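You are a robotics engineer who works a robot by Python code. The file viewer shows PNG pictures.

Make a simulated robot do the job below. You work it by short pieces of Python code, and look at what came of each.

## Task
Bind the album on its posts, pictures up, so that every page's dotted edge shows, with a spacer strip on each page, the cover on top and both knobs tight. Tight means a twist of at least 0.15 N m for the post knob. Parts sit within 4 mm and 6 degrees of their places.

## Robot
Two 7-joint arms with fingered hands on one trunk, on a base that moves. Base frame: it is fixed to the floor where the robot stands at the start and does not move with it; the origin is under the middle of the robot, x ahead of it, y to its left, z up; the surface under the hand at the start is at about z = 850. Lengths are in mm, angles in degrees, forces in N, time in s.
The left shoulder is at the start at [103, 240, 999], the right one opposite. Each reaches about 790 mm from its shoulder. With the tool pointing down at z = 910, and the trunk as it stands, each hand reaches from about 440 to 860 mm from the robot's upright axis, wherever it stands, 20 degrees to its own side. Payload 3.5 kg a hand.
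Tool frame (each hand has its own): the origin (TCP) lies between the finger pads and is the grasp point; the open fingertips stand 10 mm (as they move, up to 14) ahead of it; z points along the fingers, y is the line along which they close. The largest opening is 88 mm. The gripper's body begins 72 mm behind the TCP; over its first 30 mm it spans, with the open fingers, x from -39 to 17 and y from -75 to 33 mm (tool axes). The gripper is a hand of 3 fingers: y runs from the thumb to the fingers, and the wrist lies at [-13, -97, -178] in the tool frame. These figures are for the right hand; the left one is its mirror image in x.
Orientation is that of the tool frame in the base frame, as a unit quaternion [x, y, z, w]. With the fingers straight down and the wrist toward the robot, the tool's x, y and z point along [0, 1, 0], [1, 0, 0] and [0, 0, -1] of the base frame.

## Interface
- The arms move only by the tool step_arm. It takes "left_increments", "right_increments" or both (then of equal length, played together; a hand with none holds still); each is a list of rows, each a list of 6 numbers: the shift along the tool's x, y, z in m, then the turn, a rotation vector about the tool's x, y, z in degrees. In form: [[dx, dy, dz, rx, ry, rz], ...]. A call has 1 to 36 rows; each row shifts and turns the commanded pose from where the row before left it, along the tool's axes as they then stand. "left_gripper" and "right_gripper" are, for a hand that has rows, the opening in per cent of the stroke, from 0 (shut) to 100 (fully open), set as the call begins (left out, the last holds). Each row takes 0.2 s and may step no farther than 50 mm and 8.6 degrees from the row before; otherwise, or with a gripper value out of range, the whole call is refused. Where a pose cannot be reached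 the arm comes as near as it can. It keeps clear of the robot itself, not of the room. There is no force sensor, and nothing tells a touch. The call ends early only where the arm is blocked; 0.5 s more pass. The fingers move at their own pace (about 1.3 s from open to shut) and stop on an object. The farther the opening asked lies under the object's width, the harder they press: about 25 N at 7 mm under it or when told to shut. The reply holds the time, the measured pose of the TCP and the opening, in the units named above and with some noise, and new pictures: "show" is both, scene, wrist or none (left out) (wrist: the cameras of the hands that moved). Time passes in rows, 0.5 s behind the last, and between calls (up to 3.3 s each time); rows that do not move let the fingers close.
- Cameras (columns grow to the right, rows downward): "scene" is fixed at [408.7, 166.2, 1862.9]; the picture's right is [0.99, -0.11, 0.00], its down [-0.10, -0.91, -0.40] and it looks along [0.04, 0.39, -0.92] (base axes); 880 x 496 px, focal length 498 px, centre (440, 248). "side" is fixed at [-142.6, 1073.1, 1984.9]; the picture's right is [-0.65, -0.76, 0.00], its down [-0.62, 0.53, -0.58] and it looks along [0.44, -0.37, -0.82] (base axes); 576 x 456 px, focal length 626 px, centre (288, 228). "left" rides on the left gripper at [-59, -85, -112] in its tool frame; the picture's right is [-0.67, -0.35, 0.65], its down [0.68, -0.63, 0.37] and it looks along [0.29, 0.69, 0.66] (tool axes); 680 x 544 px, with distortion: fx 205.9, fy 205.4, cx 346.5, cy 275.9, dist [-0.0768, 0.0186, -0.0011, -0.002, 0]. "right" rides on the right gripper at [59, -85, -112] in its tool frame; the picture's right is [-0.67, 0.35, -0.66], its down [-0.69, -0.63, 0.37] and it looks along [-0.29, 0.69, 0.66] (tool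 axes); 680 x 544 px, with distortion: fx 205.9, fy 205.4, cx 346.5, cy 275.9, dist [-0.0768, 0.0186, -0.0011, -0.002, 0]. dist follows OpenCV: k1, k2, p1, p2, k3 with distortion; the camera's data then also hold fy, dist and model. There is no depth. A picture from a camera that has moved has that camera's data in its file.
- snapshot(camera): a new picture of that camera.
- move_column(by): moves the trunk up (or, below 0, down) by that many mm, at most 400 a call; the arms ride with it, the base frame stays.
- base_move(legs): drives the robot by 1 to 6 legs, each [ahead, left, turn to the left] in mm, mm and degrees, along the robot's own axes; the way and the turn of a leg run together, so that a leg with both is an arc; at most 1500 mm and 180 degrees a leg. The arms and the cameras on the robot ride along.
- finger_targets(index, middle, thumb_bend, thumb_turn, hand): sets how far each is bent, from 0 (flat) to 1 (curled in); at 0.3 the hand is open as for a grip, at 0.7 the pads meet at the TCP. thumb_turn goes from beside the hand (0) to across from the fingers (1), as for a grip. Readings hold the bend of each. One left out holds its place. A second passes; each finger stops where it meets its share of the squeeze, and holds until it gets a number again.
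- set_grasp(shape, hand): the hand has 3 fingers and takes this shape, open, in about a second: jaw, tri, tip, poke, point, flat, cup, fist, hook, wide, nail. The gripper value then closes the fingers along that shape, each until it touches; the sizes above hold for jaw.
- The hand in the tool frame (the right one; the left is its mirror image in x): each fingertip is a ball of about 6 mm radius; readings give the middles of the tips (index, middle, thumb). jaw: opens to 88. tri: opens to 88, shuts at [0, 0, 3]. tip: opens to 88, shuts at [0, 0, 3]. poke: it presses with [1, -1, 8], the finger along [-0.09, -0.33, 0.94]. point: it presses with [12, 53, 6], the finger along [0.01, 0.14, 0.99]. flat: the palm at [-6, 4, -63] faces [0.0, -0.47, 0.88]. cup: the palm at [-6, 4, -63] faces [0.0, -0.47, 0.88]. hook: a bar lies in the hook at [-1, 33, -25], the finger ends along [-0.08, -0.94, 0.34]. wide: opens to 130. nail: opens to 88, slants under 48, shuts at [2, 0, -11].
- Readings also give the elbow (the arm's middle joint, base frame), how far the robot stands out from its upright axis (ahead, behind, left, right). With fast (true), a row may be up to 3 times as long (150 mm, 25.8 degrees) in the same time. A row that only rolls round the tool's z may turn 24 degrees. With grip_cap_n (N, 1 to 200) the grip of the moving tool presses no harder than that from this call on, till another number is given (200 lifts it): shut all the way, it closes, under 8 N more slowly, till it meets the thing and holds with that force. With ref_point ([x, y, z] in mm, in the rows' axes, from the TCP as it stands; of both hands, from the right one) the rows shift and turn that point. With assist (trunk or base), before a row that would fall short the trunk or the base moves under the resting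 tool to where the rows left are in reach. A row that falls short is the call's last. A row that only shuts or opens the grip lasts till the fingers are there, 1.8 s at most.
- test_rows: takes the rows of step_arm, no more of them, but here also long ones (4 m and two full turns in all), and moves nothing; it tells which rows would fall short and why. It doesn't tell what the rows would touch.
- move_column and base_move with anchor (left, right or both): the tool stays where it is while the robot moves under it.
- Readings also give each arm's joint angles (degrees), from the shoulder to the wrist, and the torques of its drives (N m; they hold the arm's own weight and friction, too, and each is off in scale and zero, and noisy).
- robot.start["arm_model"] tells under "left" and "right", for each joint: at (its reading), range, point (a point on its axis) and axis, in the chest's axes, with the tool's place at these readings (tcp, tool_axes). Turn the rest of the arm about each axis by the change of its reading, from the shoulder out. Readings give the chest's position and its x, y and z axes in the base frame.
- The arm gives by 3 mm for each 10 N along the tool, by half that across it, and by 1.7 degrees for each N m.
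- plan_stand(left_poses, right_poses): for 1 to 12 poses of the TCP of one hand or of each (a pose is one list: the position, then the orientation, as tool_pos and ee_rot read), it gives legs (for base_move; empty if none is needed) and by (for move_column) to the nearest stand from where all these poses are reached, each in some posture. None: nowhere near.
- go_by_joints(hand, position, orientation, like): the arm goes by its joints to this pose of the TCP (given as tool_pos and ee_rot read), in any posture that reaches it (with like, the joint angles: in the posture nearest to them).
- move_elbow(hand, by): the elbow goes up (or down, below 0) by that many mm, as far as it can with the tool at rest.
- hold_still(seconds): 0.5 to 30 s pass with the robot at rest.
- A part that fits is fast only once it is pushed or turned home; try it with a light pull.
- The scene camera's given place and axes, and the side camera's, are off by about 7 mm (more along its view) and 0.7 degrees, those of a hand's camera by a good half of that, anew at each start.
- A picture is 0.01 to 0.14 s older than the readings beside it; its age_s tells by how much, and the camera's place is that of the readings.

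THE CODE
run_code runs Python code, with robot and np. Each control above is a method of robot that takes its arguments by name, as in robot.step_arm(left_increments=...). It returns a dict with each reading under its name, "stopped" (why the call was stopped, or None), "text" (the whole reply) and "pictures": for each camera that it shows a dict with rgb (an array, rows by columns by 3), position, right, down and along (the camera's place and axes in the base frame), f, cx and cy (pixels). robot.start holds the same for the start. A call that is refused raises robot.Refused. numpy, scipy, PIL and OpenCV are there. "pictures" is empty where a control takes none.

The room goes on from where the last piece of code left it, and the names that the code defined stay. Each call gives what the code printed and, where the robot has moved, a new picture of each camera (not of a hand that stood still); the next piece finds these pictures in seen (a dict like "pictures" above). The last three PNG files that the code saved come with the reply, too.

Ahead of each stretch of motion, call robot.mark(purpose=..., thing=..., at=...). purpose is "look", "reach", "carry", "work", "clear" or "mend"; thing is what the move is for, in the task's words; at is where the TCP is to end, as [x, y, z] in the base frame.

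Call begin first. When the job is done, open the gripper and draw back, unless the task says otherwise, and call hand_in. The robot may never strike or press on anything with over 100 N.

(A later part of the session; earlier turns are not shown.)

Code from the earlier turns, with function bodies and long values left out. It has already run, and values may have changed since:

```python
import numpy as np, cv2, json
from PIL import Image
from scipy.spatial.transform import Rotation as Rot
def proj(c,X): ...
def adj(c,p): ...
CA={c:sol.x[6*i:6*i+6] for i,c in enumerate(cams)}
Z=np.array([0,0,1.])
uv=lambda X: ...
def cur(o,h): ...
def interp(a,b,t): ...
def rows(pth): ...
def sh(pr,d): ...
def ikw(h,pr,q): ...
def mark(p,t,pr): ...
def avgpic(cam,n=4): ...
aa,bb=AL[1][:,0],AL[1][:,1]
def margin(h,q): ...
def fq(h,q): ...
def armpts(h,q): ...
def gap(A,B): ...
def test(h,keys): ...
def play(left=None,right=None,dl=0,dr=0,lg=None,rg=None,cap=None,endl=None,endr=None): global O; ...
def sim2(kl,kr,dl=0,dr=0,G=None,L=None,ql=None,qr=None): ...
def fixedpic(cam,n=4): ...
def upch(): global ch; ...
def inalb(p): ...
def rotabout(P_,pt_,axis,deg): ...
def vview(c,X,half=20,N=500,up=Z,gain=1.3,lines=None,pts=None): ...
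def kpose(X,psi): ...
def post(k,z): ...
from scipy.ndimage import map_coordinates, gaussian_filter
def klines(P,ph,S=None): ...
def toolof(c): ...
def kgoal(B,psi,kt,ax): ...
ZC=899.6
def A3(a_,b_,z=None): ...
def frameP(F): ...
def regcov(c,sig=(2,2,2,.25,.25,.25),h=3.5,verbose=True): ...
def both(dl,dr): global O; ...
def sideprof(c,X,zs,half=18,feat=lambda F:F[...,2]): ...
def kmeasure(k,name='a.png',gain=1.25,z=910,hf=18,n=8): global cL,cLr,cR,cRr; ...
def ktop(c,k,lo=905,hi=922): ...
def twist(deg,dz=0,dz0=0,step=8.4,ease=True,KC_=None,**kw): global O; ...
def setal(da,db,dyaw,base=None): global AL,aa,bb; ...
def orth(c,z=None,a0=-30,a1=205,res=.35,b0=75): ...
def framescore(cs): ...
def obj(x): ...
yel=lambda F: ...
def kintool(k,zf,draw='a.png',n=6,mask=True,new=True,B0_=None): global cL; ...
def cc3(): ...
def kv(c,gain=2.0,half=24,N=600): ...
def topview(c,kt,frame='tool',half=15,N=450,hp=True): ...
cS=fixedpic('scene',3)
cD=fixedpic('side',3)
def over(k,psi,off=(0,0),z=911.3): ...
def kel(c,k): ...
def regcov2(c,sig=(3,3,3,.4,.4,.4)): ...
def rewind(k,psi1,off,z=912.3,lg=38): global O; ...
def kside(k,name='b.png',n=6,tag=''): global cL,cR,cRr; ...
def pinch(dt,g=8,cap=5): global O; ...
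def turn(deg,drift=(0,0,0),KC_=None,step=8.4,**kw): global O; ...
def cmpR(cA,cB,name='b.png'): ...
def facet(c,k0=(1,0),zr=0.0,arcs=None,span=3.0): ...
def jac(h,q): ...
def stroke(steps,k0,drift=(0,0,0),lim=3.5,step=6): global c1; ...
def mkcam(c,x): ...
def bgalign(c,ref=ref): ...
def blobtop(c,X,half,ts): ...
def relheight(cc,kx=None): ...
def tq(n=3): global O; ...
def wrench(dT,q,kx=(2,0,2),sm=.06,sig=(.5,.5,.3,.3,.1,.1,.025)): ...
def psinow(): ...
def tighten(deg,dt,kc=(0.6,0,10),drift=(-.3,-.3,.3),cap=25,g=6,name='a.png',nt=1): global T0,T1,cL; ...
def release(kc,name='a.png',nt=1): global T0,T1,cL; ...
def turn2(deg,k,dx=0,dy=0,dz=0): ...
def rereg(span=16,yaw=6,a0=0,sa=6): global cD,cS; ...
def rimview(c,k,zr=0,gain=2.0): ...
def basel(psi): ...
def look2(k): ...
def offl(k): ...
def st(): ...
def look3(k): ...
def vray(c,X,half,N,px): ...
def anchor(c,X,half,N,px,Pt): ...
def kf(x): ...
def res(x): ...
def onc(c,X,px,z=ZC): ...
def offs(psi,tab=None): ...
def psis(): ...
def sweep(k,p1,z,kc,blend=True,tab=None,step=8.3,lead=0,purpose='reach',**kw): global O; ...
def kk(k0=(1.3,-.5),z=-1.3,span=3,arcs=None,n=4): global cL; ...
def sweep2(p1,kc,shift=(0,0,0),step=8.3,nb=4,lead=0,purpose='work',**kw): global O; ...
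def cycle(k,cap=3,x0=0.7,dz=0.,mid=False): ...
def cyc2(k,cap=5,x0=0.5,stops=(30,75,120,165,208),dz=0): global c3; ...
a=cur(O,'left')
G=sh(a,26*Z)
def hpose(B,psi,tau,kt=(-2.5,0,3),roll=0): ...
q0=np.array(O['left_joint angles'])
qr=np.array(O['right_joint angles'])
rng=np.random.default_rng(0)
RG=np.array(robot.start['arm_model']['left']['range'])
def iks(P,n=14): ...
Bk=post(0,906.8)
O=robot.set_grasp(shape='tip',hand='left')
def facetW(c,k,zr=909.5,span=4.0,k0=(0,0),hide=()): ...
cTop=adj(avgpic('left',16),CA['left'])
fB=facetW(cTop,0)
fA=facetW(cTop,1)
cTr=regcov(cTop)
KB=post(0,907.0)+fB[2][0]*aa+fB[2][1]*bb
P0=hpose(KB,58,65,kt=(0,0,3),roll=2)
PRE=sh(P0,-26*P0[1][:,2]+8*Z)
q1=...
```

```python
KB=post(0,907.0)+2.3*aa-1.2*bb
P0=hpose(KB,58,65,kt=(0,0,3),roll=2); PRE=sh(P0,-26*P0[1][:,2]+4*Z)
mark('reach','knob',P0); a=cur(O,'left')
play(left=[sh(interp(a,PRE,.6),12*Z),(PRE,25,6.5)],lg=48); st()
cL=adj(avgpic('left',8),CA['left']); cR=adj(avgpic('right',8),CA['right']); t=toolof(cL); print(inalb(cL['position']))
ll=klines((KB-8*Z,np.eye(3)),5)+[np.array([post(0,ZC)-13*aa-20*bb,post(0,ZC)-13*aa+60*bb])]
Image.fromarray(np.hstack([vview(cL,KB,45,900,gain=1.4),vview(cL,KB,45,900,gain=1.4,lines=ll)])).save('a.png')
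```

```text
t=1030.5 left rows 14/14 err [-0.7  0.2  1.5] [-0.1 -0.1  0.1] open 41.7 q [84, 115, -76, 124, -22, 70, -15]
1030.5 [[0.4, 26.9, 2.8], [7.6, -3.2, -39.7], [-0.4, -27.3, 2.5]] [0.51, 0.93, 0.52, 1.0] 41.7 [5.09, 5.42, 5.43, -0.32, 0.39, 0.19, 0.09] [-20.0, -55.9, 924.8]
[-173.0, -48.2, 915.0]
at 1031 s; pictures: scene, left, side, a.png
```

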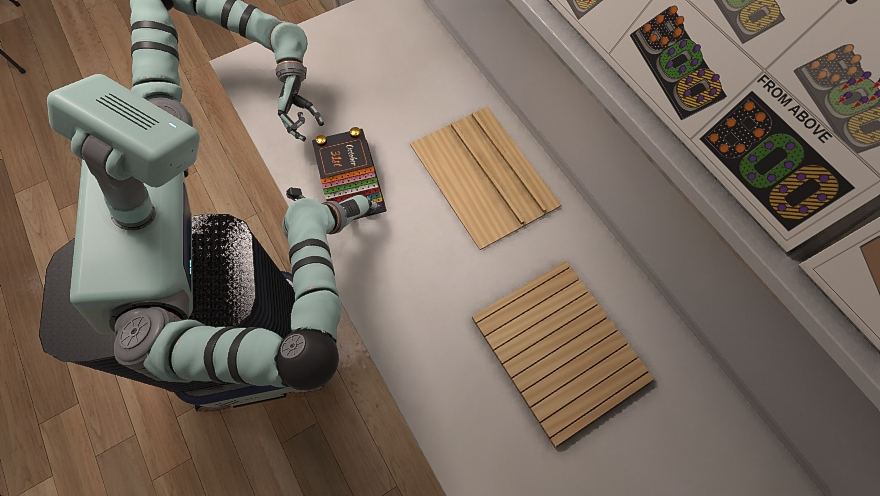

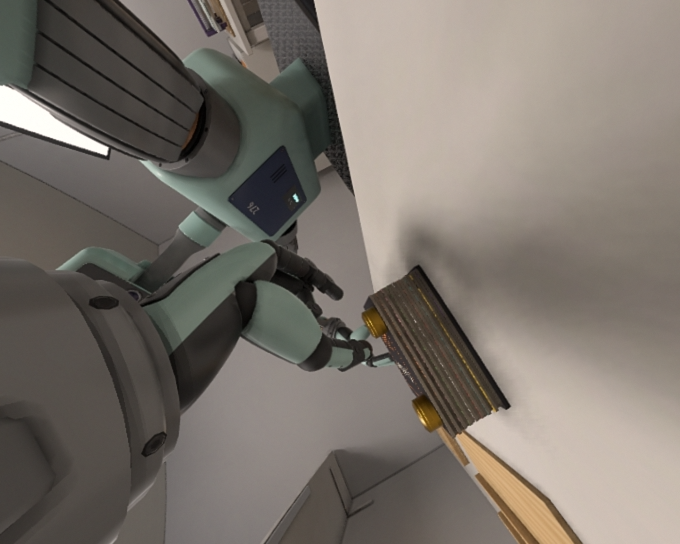

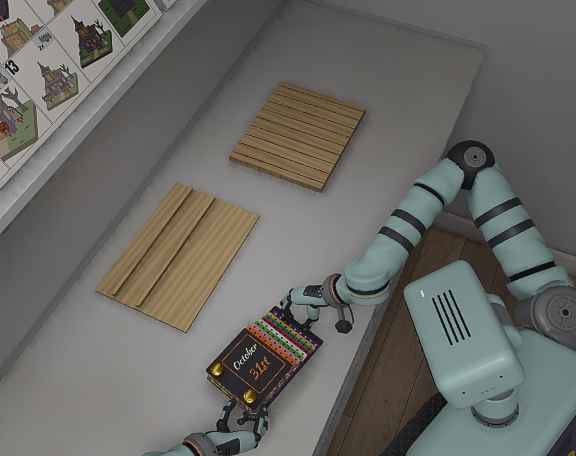

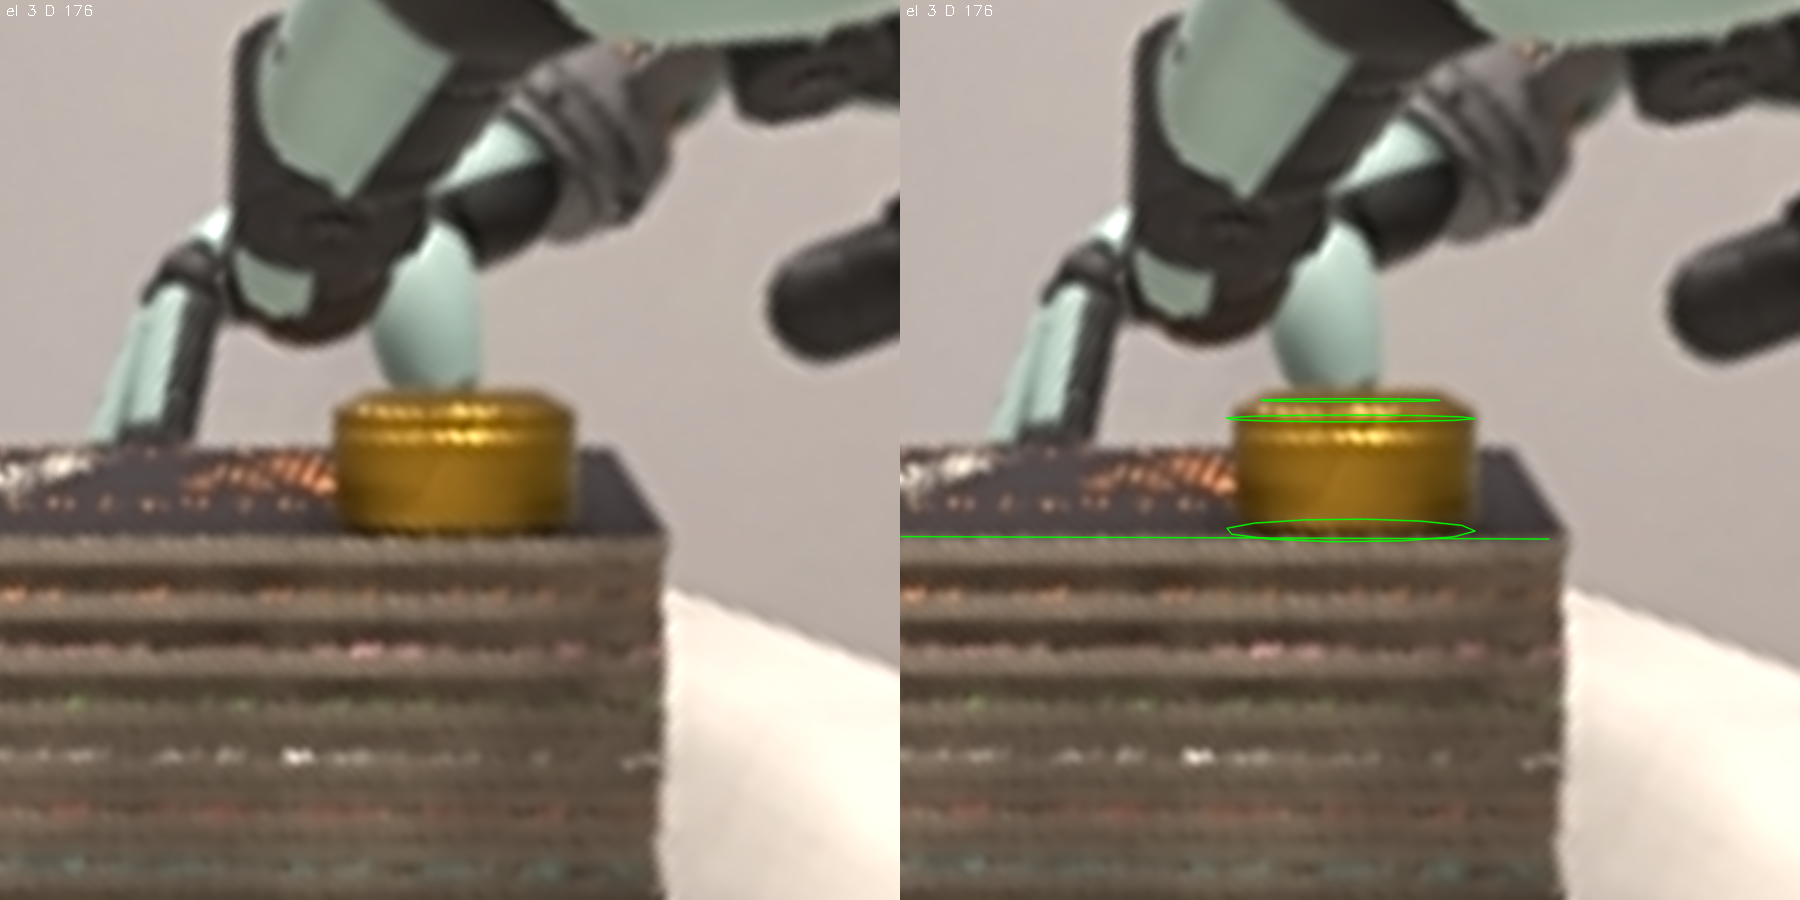

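```python
a=cur(O,'left'); print(inalb(t[0]),inalb(a[0])); KB=KB-0.3*bb; P0=hpose(KB,58,65,kt=(0,0,2.5),roll=2)
d=P0[0]-(t[0]+a[0])/2; G=(a[0]+d,P0[1]); mark('reach','knob',G)
play(left=[(sh(G,-9*P0[1][:,2]+1*Z),14,5),(G,8,5)]); st()
def hview(k,name='a.png',n=8,half=32,extra=True):
    global cL,cR,cS,cD
    cL=adj(avgpic('left',n),CA['left']); cR=adj(avgpic('right',4),CA['right']); t=toolof(cL); X=post(k,906)
    tips=[t[0]+t[1]@np.array(O['left_fingertips'][j]) for j in (0,2)]; print('  tips',[inalb(p) for p in tips],'mid',inalb((tips[0]+tips[1])/2))
    def ball(c,p):
        w=p-c['position']; w/=np.linalg.norm(w); r=np.cross(w,Z); r/=np.linalg.norm(r); u_=np.cross(r,w); th=np.linspace(0,2*np.pi,30)[:,None]; return p+6*(np.cos(th)*r+np.sin(th)*u_)
    ll=lambda c:[ball(c,p) for p in tips]+[np.array([post(k,ZC)-13*aa-20*bb,post(k,ZC)-13*aa+30*bb])]
    ims=[vview(cL,X,half,640,gain=1.5),vview(cL,X,half,640,gain=1.5,lines=ll(cL)),vview(cR,X,half,640,gain=1.8)]
    if extra:
        cS=fixedpic('scene',4); cD=fixedpic('side',4); lo=[vview(c,X,50,640,gain=1.3,lines=[ball(c,p) for p in tips] if j==2 else None) for j,c in enumerate((cS,cD,cD))]
        Image.fromarray(np.vstack([np.hstack(ims),np.hstack(lo)])).save(name)
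    else: Image.fromarray(np.hstack(ims)).save(name)
hview(0)
```

```text
[-19.7, -55.6, 923.6] [-20.0, -55.9, 924.8]
t=1031.6 left rows 4/4 err [ 0.6  0.7 -1.1] [-0.1  0.  -0.1] open 41.7 q [84, 110, -76, 124, -22, 65, -12]
1031.6 [[0.4, 26.9, 2.8], [7.6, -3.2, -39.7], [-0.4, -27.3, 2.5]] [0.51, 0.93, 0.52, 1.0] 41.7 [5.36, 6.43, 5.49, -0.33, 0.39, 0.11, 0.05] [-0.6, -42.4, 907.6]
  tips [[16.5, -65.3, 905.7], [-11.8, -19.1, 906.9]] mid [2.4, -42.2, 906.3]
at 1032 s; pictures: scene, left, side, a.png
```

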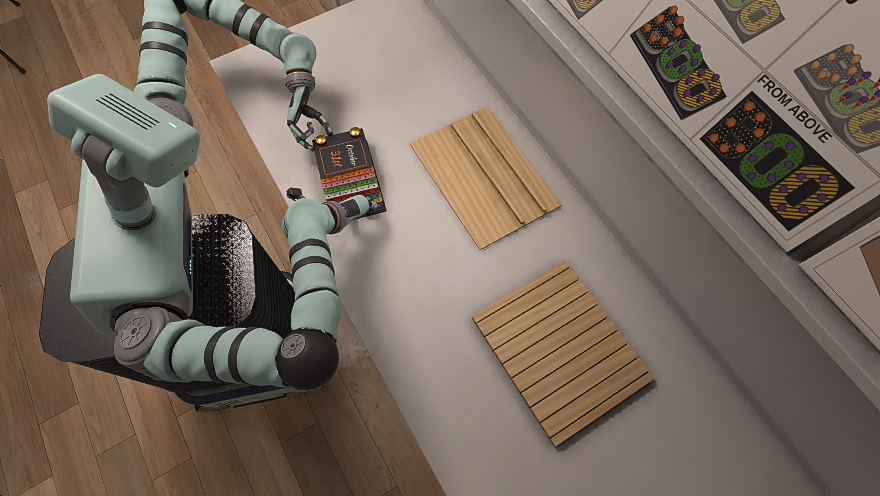

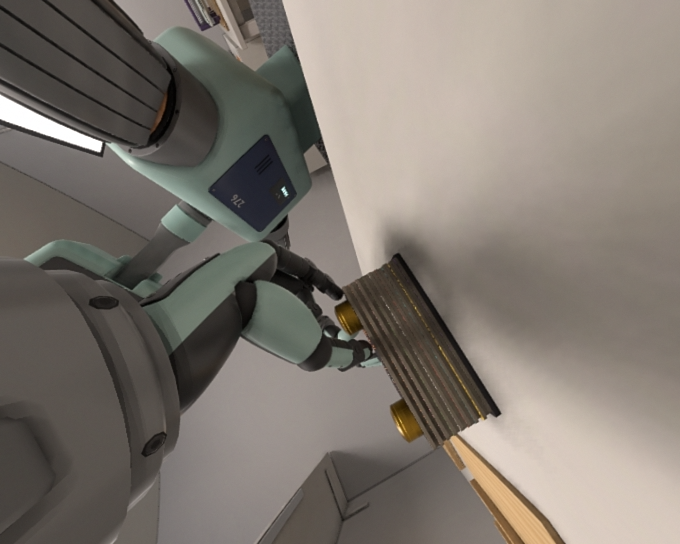

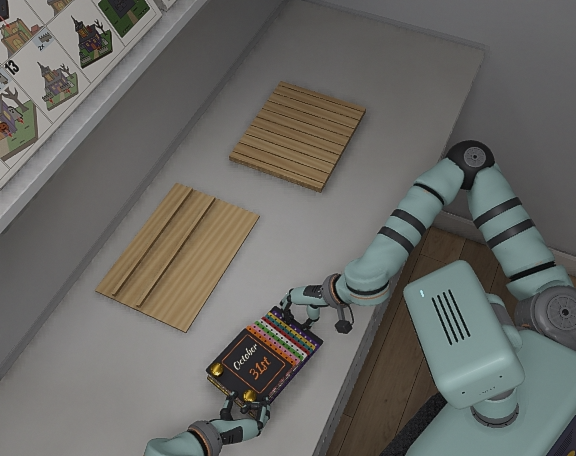

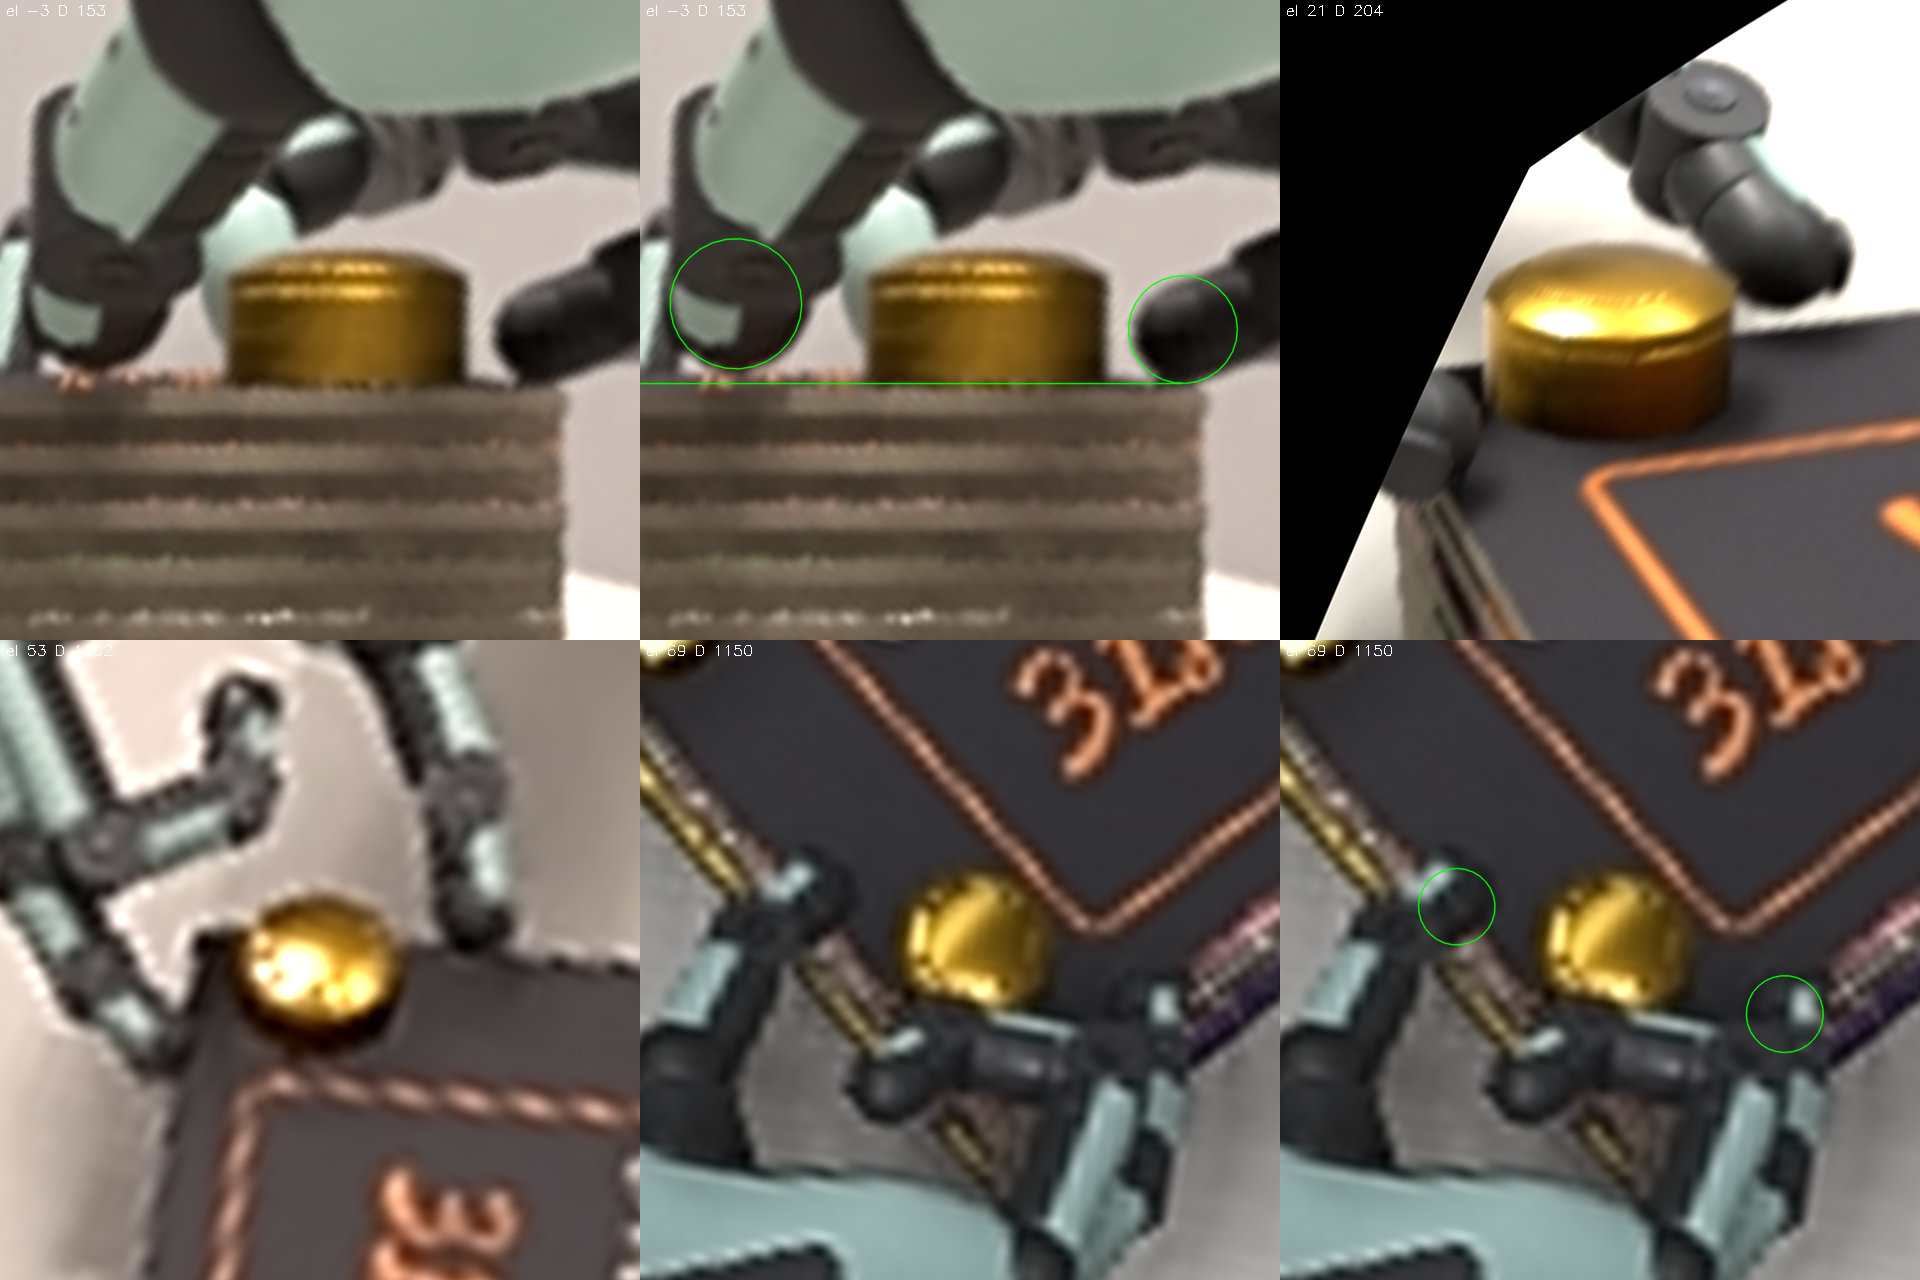

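```python
s_=robot.snapshot(camera='left'); print(list(s_.keys()), s_.get('left_joint torques'))
TB0=np.array(O['left_joint torques']); cOpen=cL
a=cur(O,'left'); mark('work','knob',a)
d=(a[1].T@(0.6*Z))/1000
O=robot.step_arm(left_increments=[[float(x) for x in d]+[0.,0.,0.]]+[[0.]*6]*5,left_gripper=14,grip_cap_n=16); st()
def wr(T0_,Bk=None):
    q=O['left_joint angles']; J=jac('left',q); P=cur(O,'left'); R=P[1]; dT=np.array(O['left_joint torques'])-T0_
    A_=np.c_[J[:3].T@R.T,J[3:].T@R.T]; p=R@np.array([0,0,3.5])/1000; S=np.array([[0,-p[2],p[1]],[p[2],0,-p[0]],[-p[1],p[0],0]]); A_[:,:3]+=A_[:,3:]@S
    w=1/np.array((.5,.5,.3,.3,.08,.08,.025)); Aw=np.r_[A_*w[:,None],np.eye(6)[3:5]/.04]; x=np.linalg.lstsq(Aw,np.r_[dT*w,0,0],rcond=None)[0]
    h=R[:,2]*[1,1,0]; h/=np.linalg.norm(h); print('  hand pushes: along',(x[:3]@h).round(1),'y',(x[:3]@R[:,1]).round(1),'up',x[2].round(1),'| cw twist',(-x[5]).round(3),'dT',dT.round(2),'resid',(dT-A_@x).round(2)); return x
wr(TB0); hview(0)
```

```text
['stopped', 'text', 'taken', 'pictures'] None
1034.4 [[-1.5, 16.5, 4.4], [6.7, -4.5, -43.7], [-2.0, -17.7, 4.1]] [0.6, 0.97, 0.63, 1.0] 19.0 [4.7, 5.47, 4.3, 0.86, -0.24, 0.33, 0.1] [-0.2, -42.4, 908.8]
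  hand pushes: along -0.0 y 2.0 up -4.3 | cw twist 0.238 dT [-0.66 -0.96 -1.19  1.19 -0.63  0.22  0.05] resid [ 0.63 -0.02  0.01  0.03 -0.03 -0.    0.  ]
  tips [[12.4, -54.6, 905.7], [-5.6, -25.5, 906.5]] mid [3.4, -40.0, 906.1]
at 1034 s; pictures: scene, left, side, a.png
```

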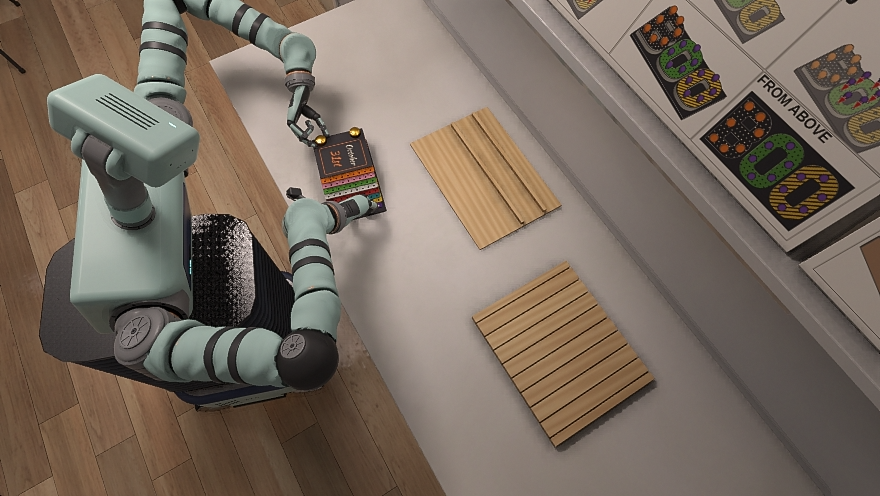

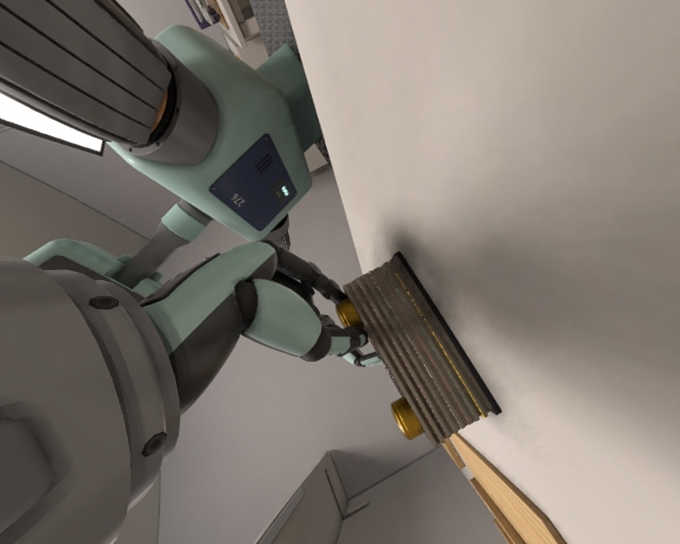

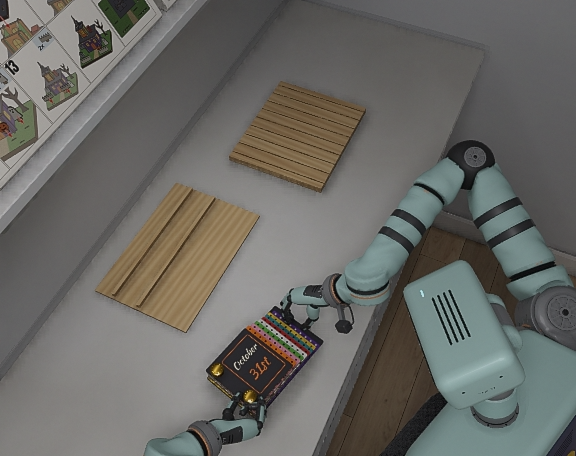

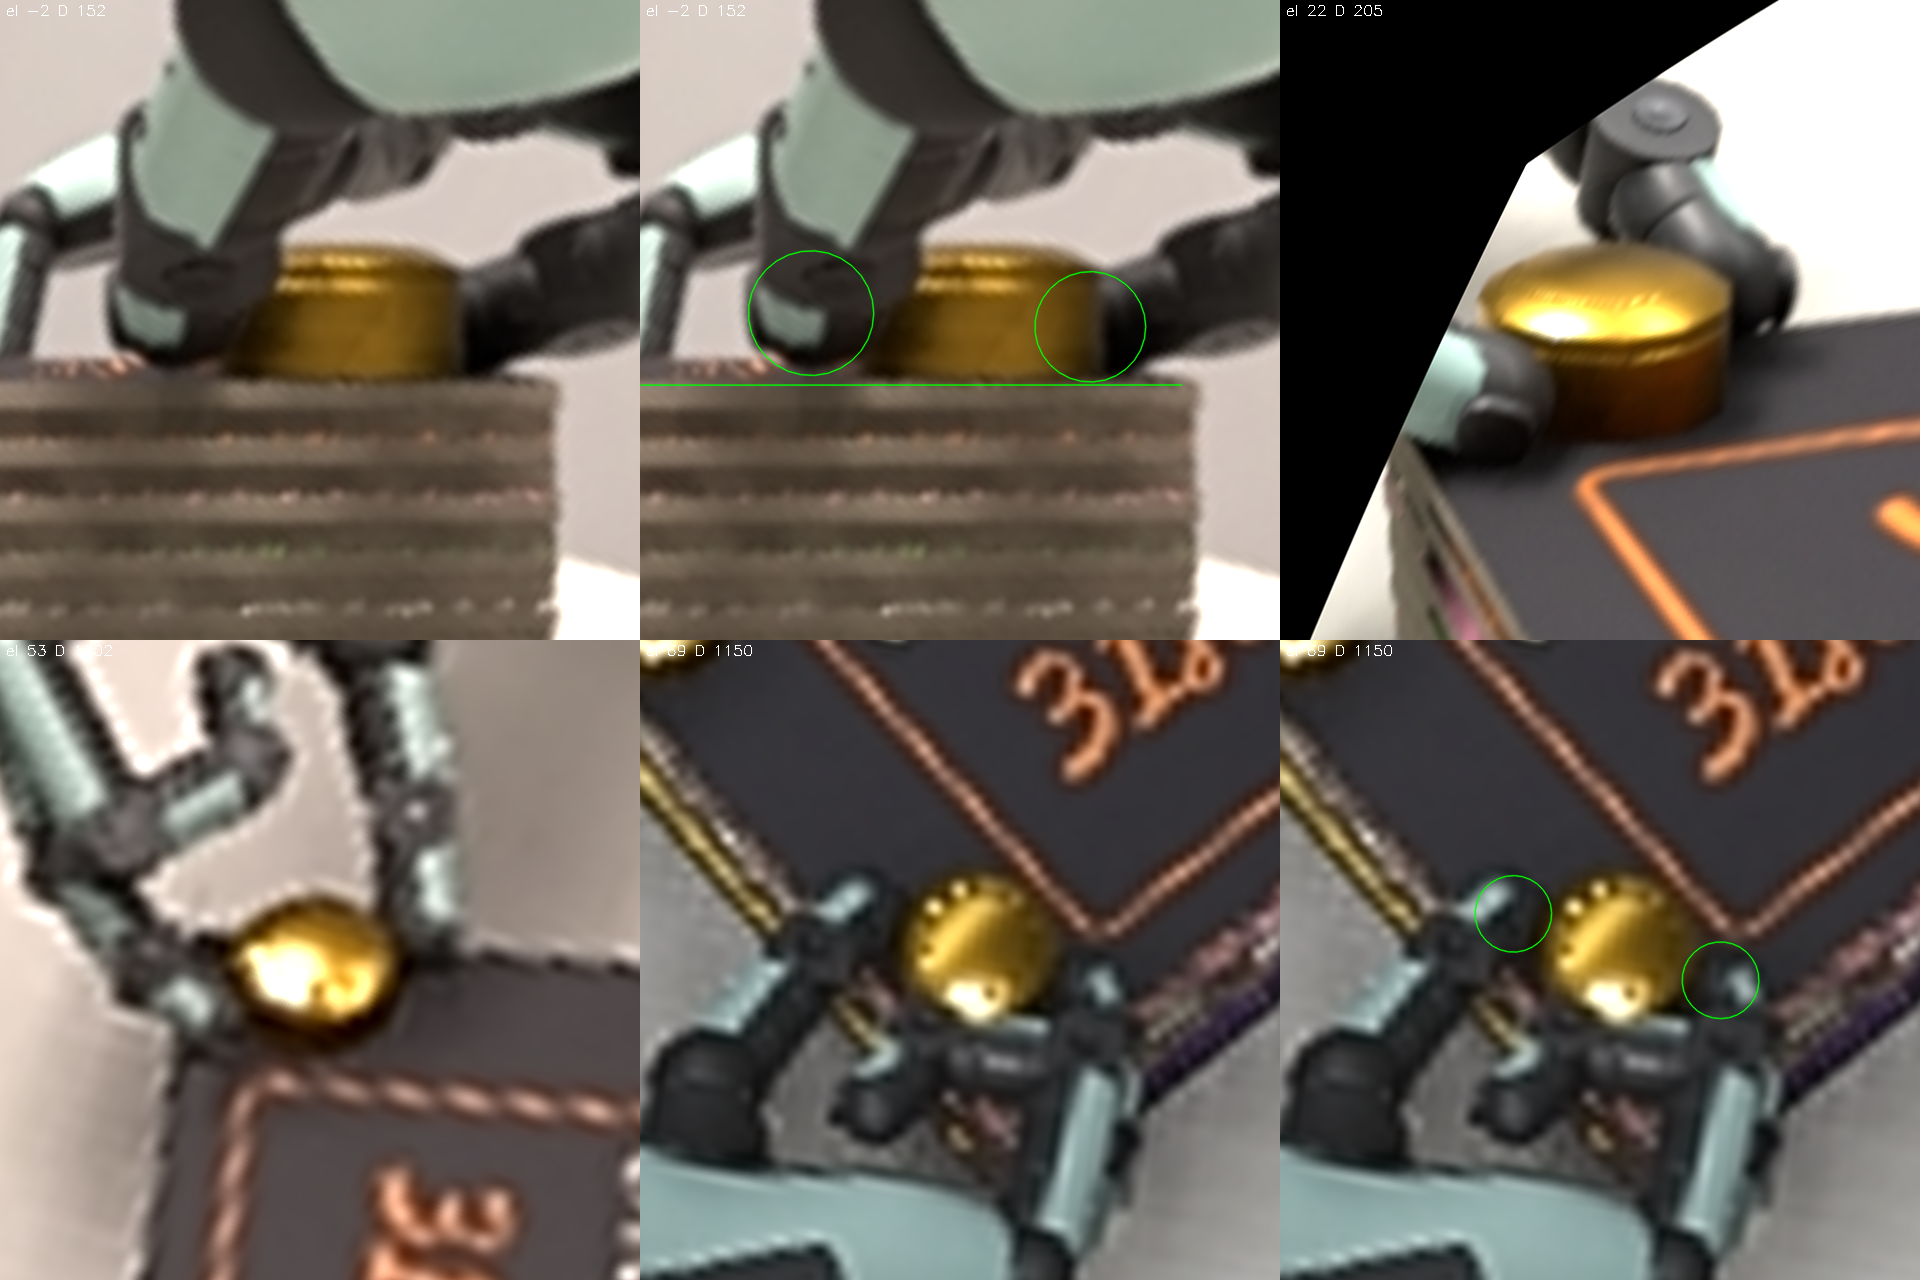

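```python
def hturn(deg,kt=(-1.5,-0.5,4),shift=(0,0,0),step=5,**kw):
    global O
    a=cur(O,'left'); pt=a[0]+a[1]@np.array(kt,float); n=max(2,int(np.ceil(abs(deg)/step))); S=np.array(shift,float)
    pp=[sh(rotabout(a,pt,-Z,deg*j/n),S*j/n) for j in range(n+1)]; mark('work','knob',pp[-1]); O=robot.step_arm(left_increments=rows(pp),**kw); print(O['stopped'],'psi',round(psinow(),1)); st()
def sideview(c,k,half=16,N=480,gain=1.6):
    t=toolof(c); return vview(c,t[0]+t[1]@np.array([-1,0,4.]),half,N,gain=gain)
prevL,prevR=cL,cR
hturn(15); wr(TB0); hview(0)
Image.fromarray(np.vstack([np.hstack([vview(c,post(0,906)+2*aa-2*bb,17,600,gain=1.8) for c in (prevL,cL)]),np.hstack([vview(c,post(0,906),17,600,gain=1.8) for c in (prevR,cR)])])).save('b.png')
```

```text
None psi 73.7
1035.5 [[0.1, 16.0, 2.6], [6.8, -3.2, -49.3], [-1.4, -14.8, 2.5]] [0.61, 1.0, 0.63, 1.0] 16.6 [7.27, 6.29, 6.1, 0.58, 0.73, 0.55, 0.06] [-1.2, -40.7, 908.8]
  hand pushes: along -0.0 y 2.1 up 2.0 | cw twist -0.068 dT [ 1.91 -0.14  0.61  0.91  0.34  0.44  0.01] resid [ 1.41 -0.03  0.13  0.14 -0.07 -0.01  0.01]
  tips [[7.2, -55.3, 906.6], [-2.1, -25.9, 906.3]] mid [2.6, -40.6, 906.4]
at 1035 s; pictures: scene, right, left, side, a.png, b.png
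```

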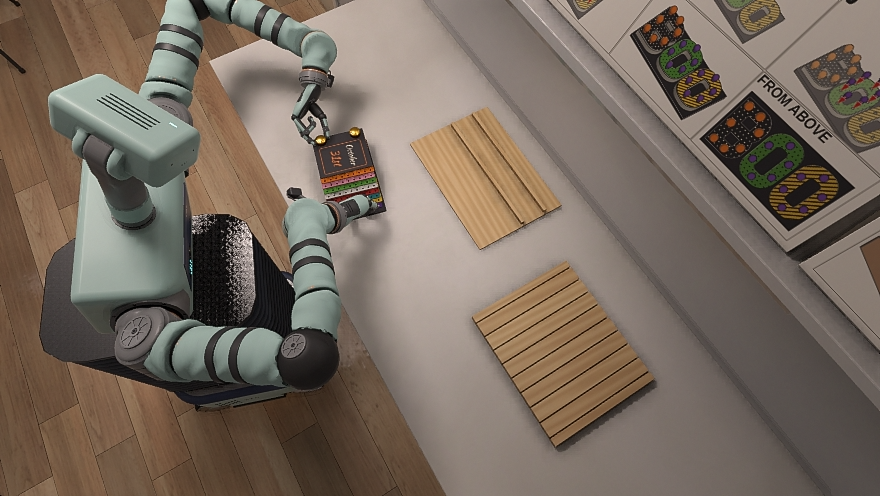

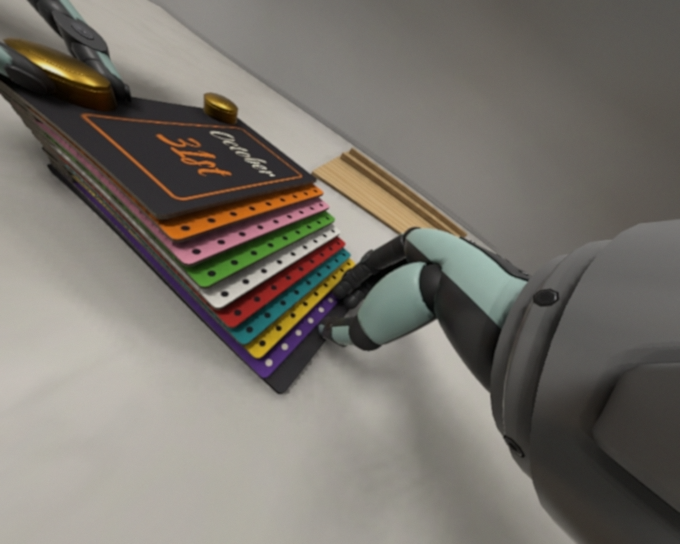

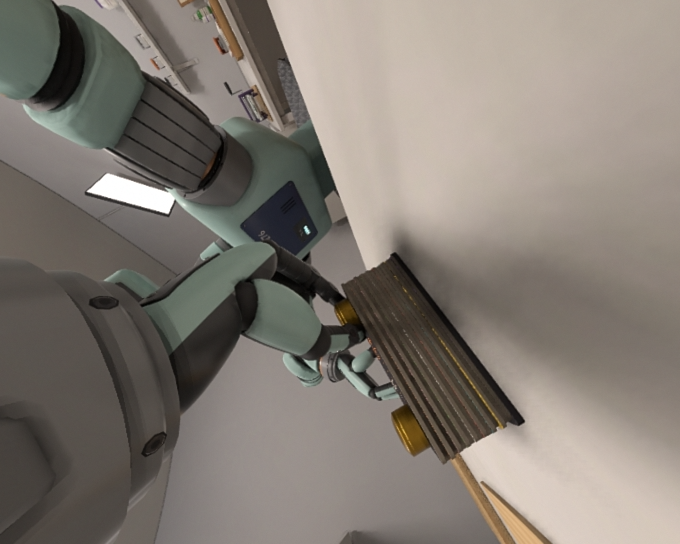

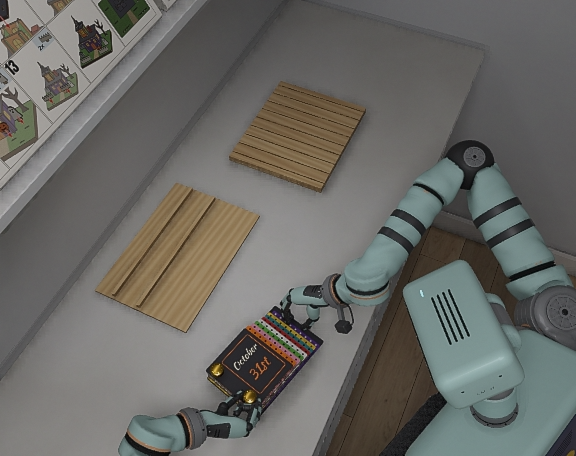

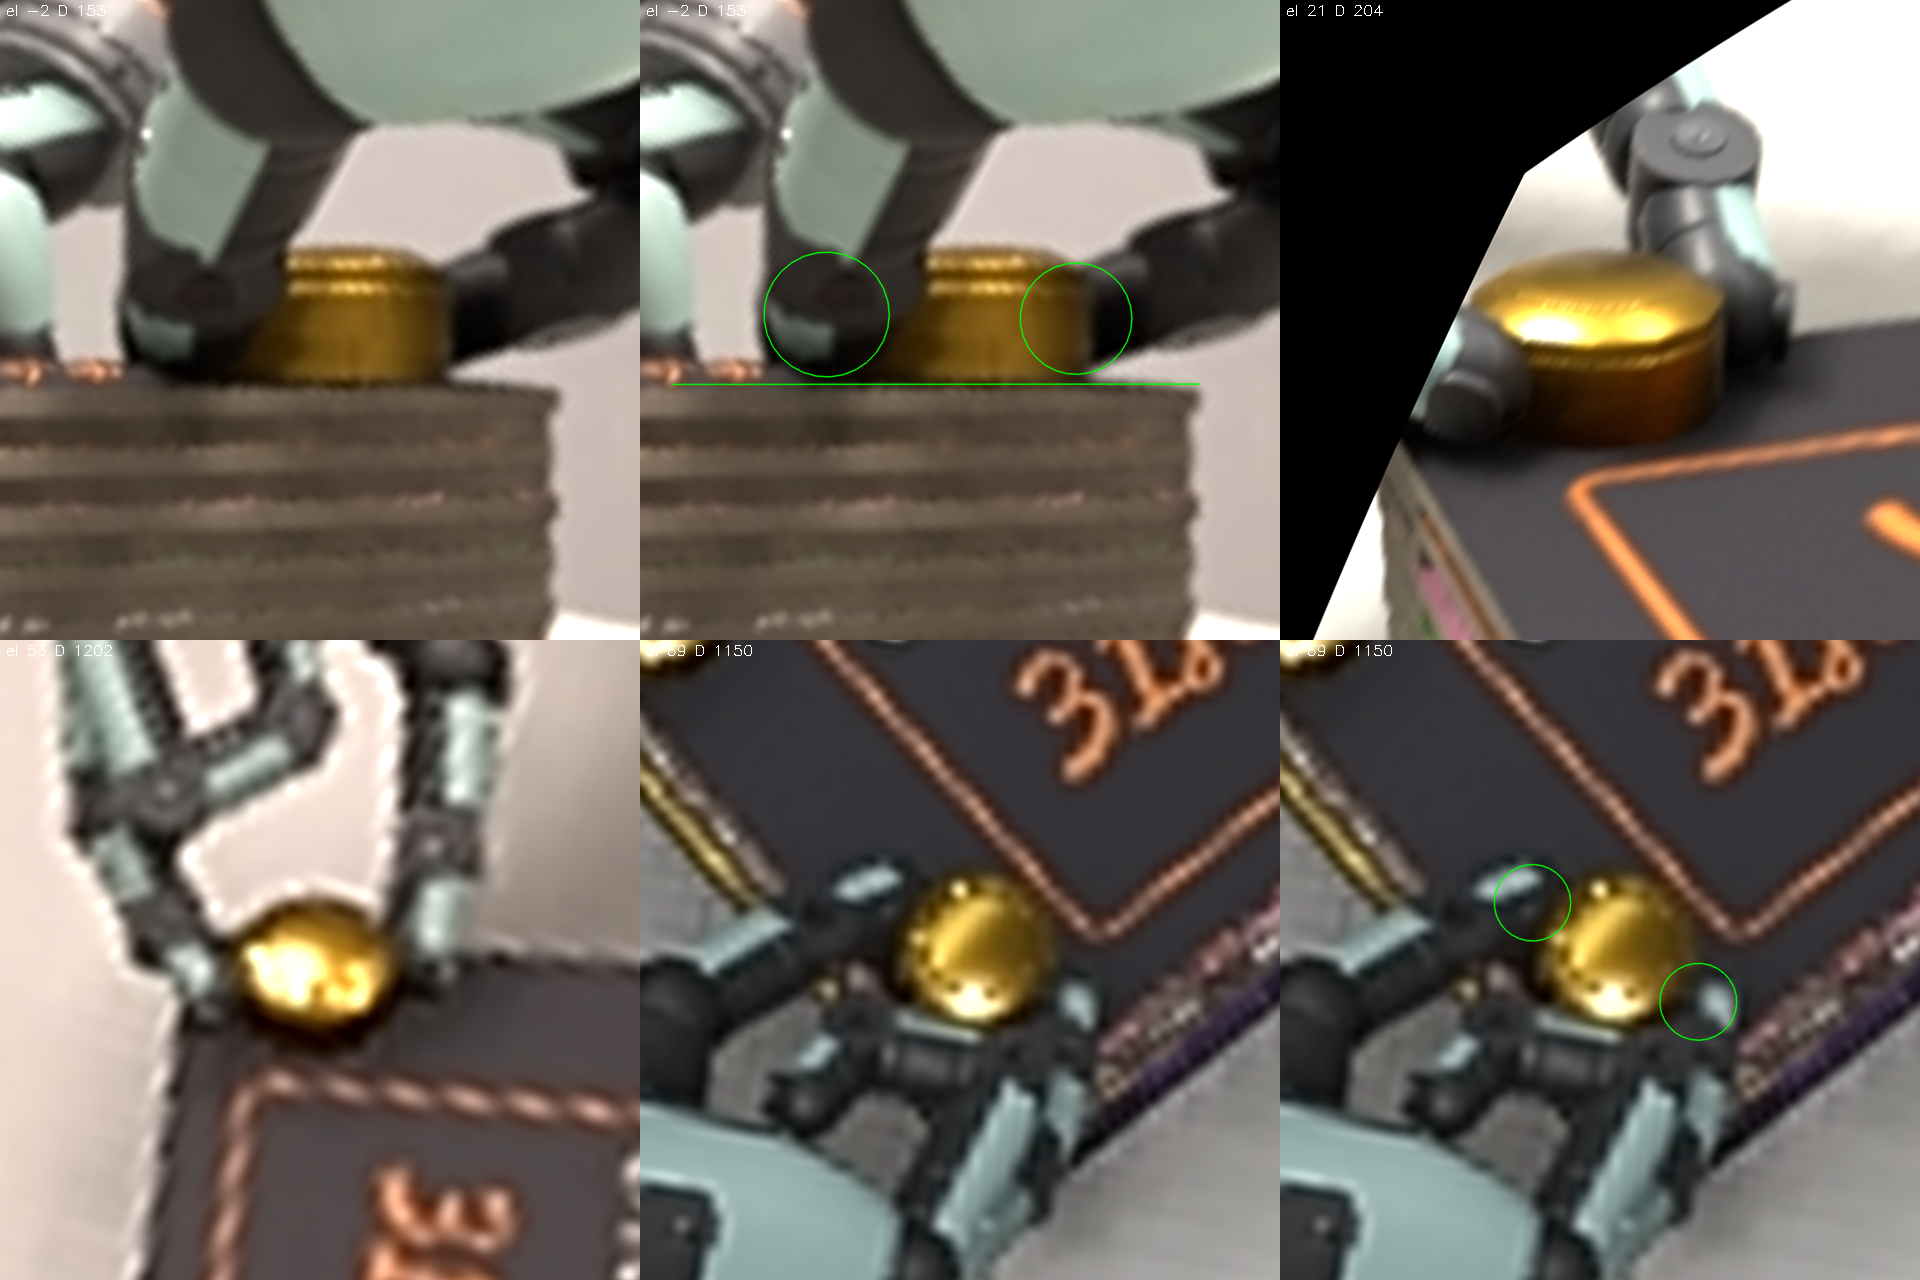

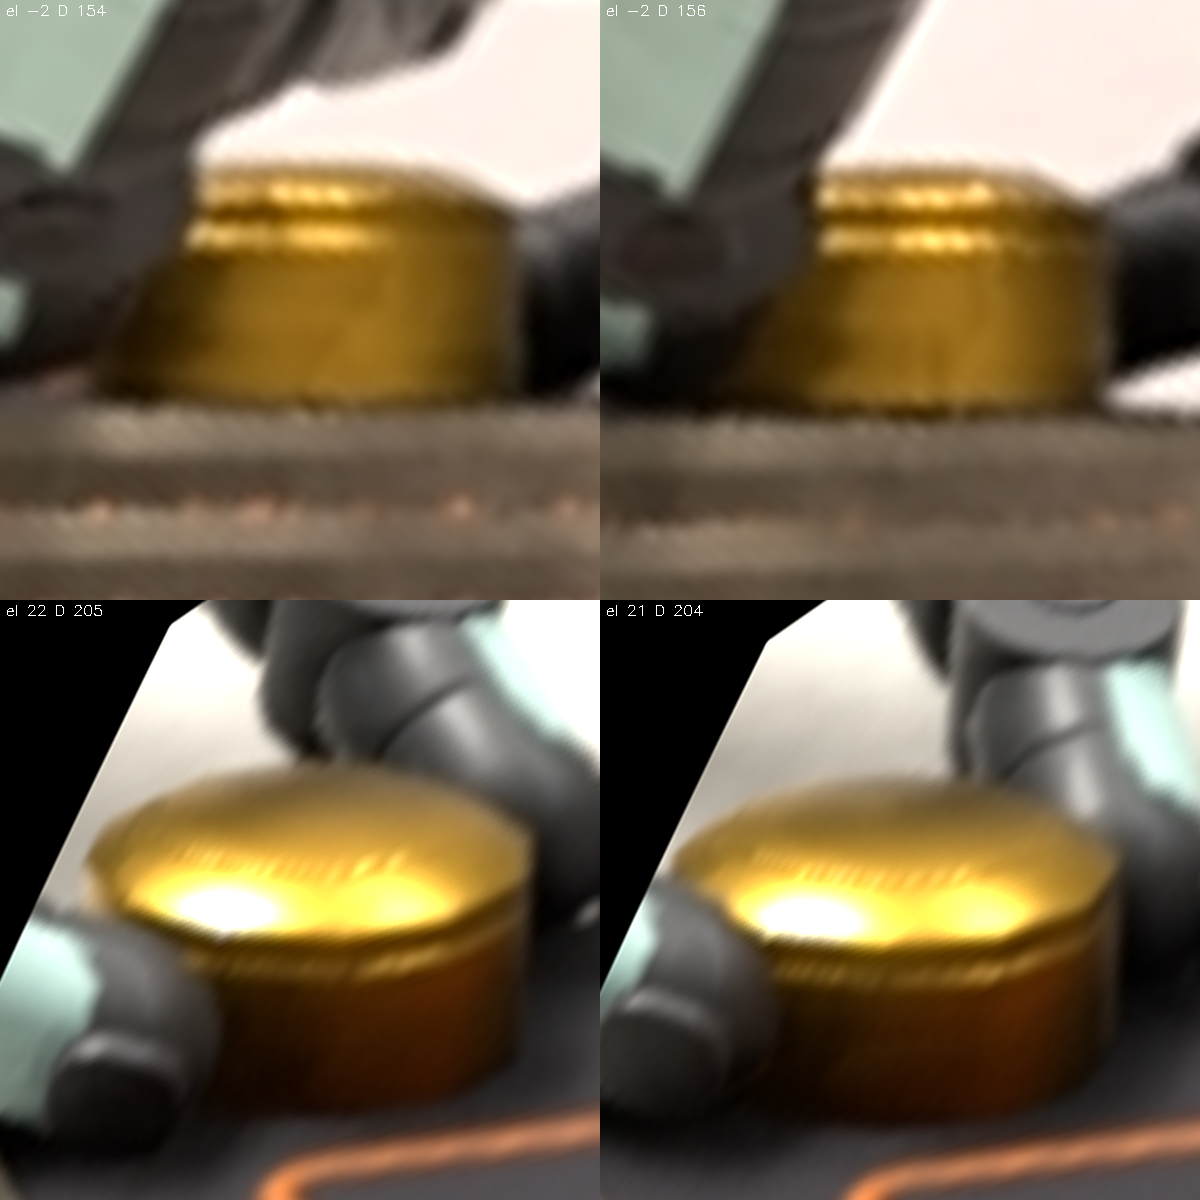

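```python
def rimphase(c,k,zr=910.0,draw=None):
    """phase of the 12-gon from the dark line under the near rim, seen from low"""
    F=c['rgb'].astype(np.float32); Lm=np.log(F[...,0]+F[...,1]+8)
    w=c['position']-post(k,zr); th0=np.degrees(np.arctan2(-w@bb,w@aa)); th=np.radians(th0+np.arange(-62,32.1,1.0))
    def trace(c0,z0):
        dz=np.arange(-1.6,1.61,.05); P=post(k,z0)+c0[0]*aa+c0[1]*bb+12.1*(np.cos(th)[:,None]*aa-np.sin(th)[:,None]*bb); px=proj(c,(P[:,None]+dz[None,:,None]*Z).reshape(-1,3))
        v=map_coordinates(Lm,[px[:,1],px[:,0]],order=3).reshape(len(th),-1); g=gaussian_filter(np.gradient(v,axis=1),(1.5,2)); return dz[g.argmax(1)],g.max(1),g
    best=max(((trace((0,db),z)[2][:,32].mean(),db,z) for db in np.arange(-5,5.1,.5) for z in np.arange(zr-3,zr+3,.25)))
    y,wt,g=trace((0,best[1]),best[2]); A=np.c_[np.ones_like(th),np.cos(th),np.sin(th),np.cos(2*th),np.sin(2*th),np.cos(12*th),np.sin(12*th)]
    x=np.linalg.lstsq(A,y,rcond=None)[0]; ph=(np.degrees(np.arctan2(-x[6],-x[5]))/12)%30; amp=np.hypot(x[5],x[6]); print(f'  rim phase {ph:.1f} amp {amp:.3f} rms {np.std(y-A@x):.3f} at',best[1:])
    return ph,(np.degrees(th),y-A[:,:5]@x[:5],A[:,5:]@x[5:])
cR=adj(avgpic('right',10),CA['right'])
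im=np.full((600,1000,3),255,np.uint8)
for j,c in enumerate((prevR,cR)):
    ph,(x_,y_,f_)=rimphase(c,0)
    for yy,col in((y_,(0,0,0)),(f_,(255,0,0))): cv2.polylines(im,[np.c_[(x_-x_[0])*10,150+300*j-yy*500].astype(np.int32)],False,col,1)
Image.fromarray(im).save('a.png')
```

```text
rim phase 7.4 amp 0.084 rms 0.043 at (np.float64(0.0), np.float64(908.5))
  rim phase 18.8 amp 0.078 rms 0.048 at (np.float64(-1.0), np.float64(908.0))
at 1035 s; pictures: a.png
```

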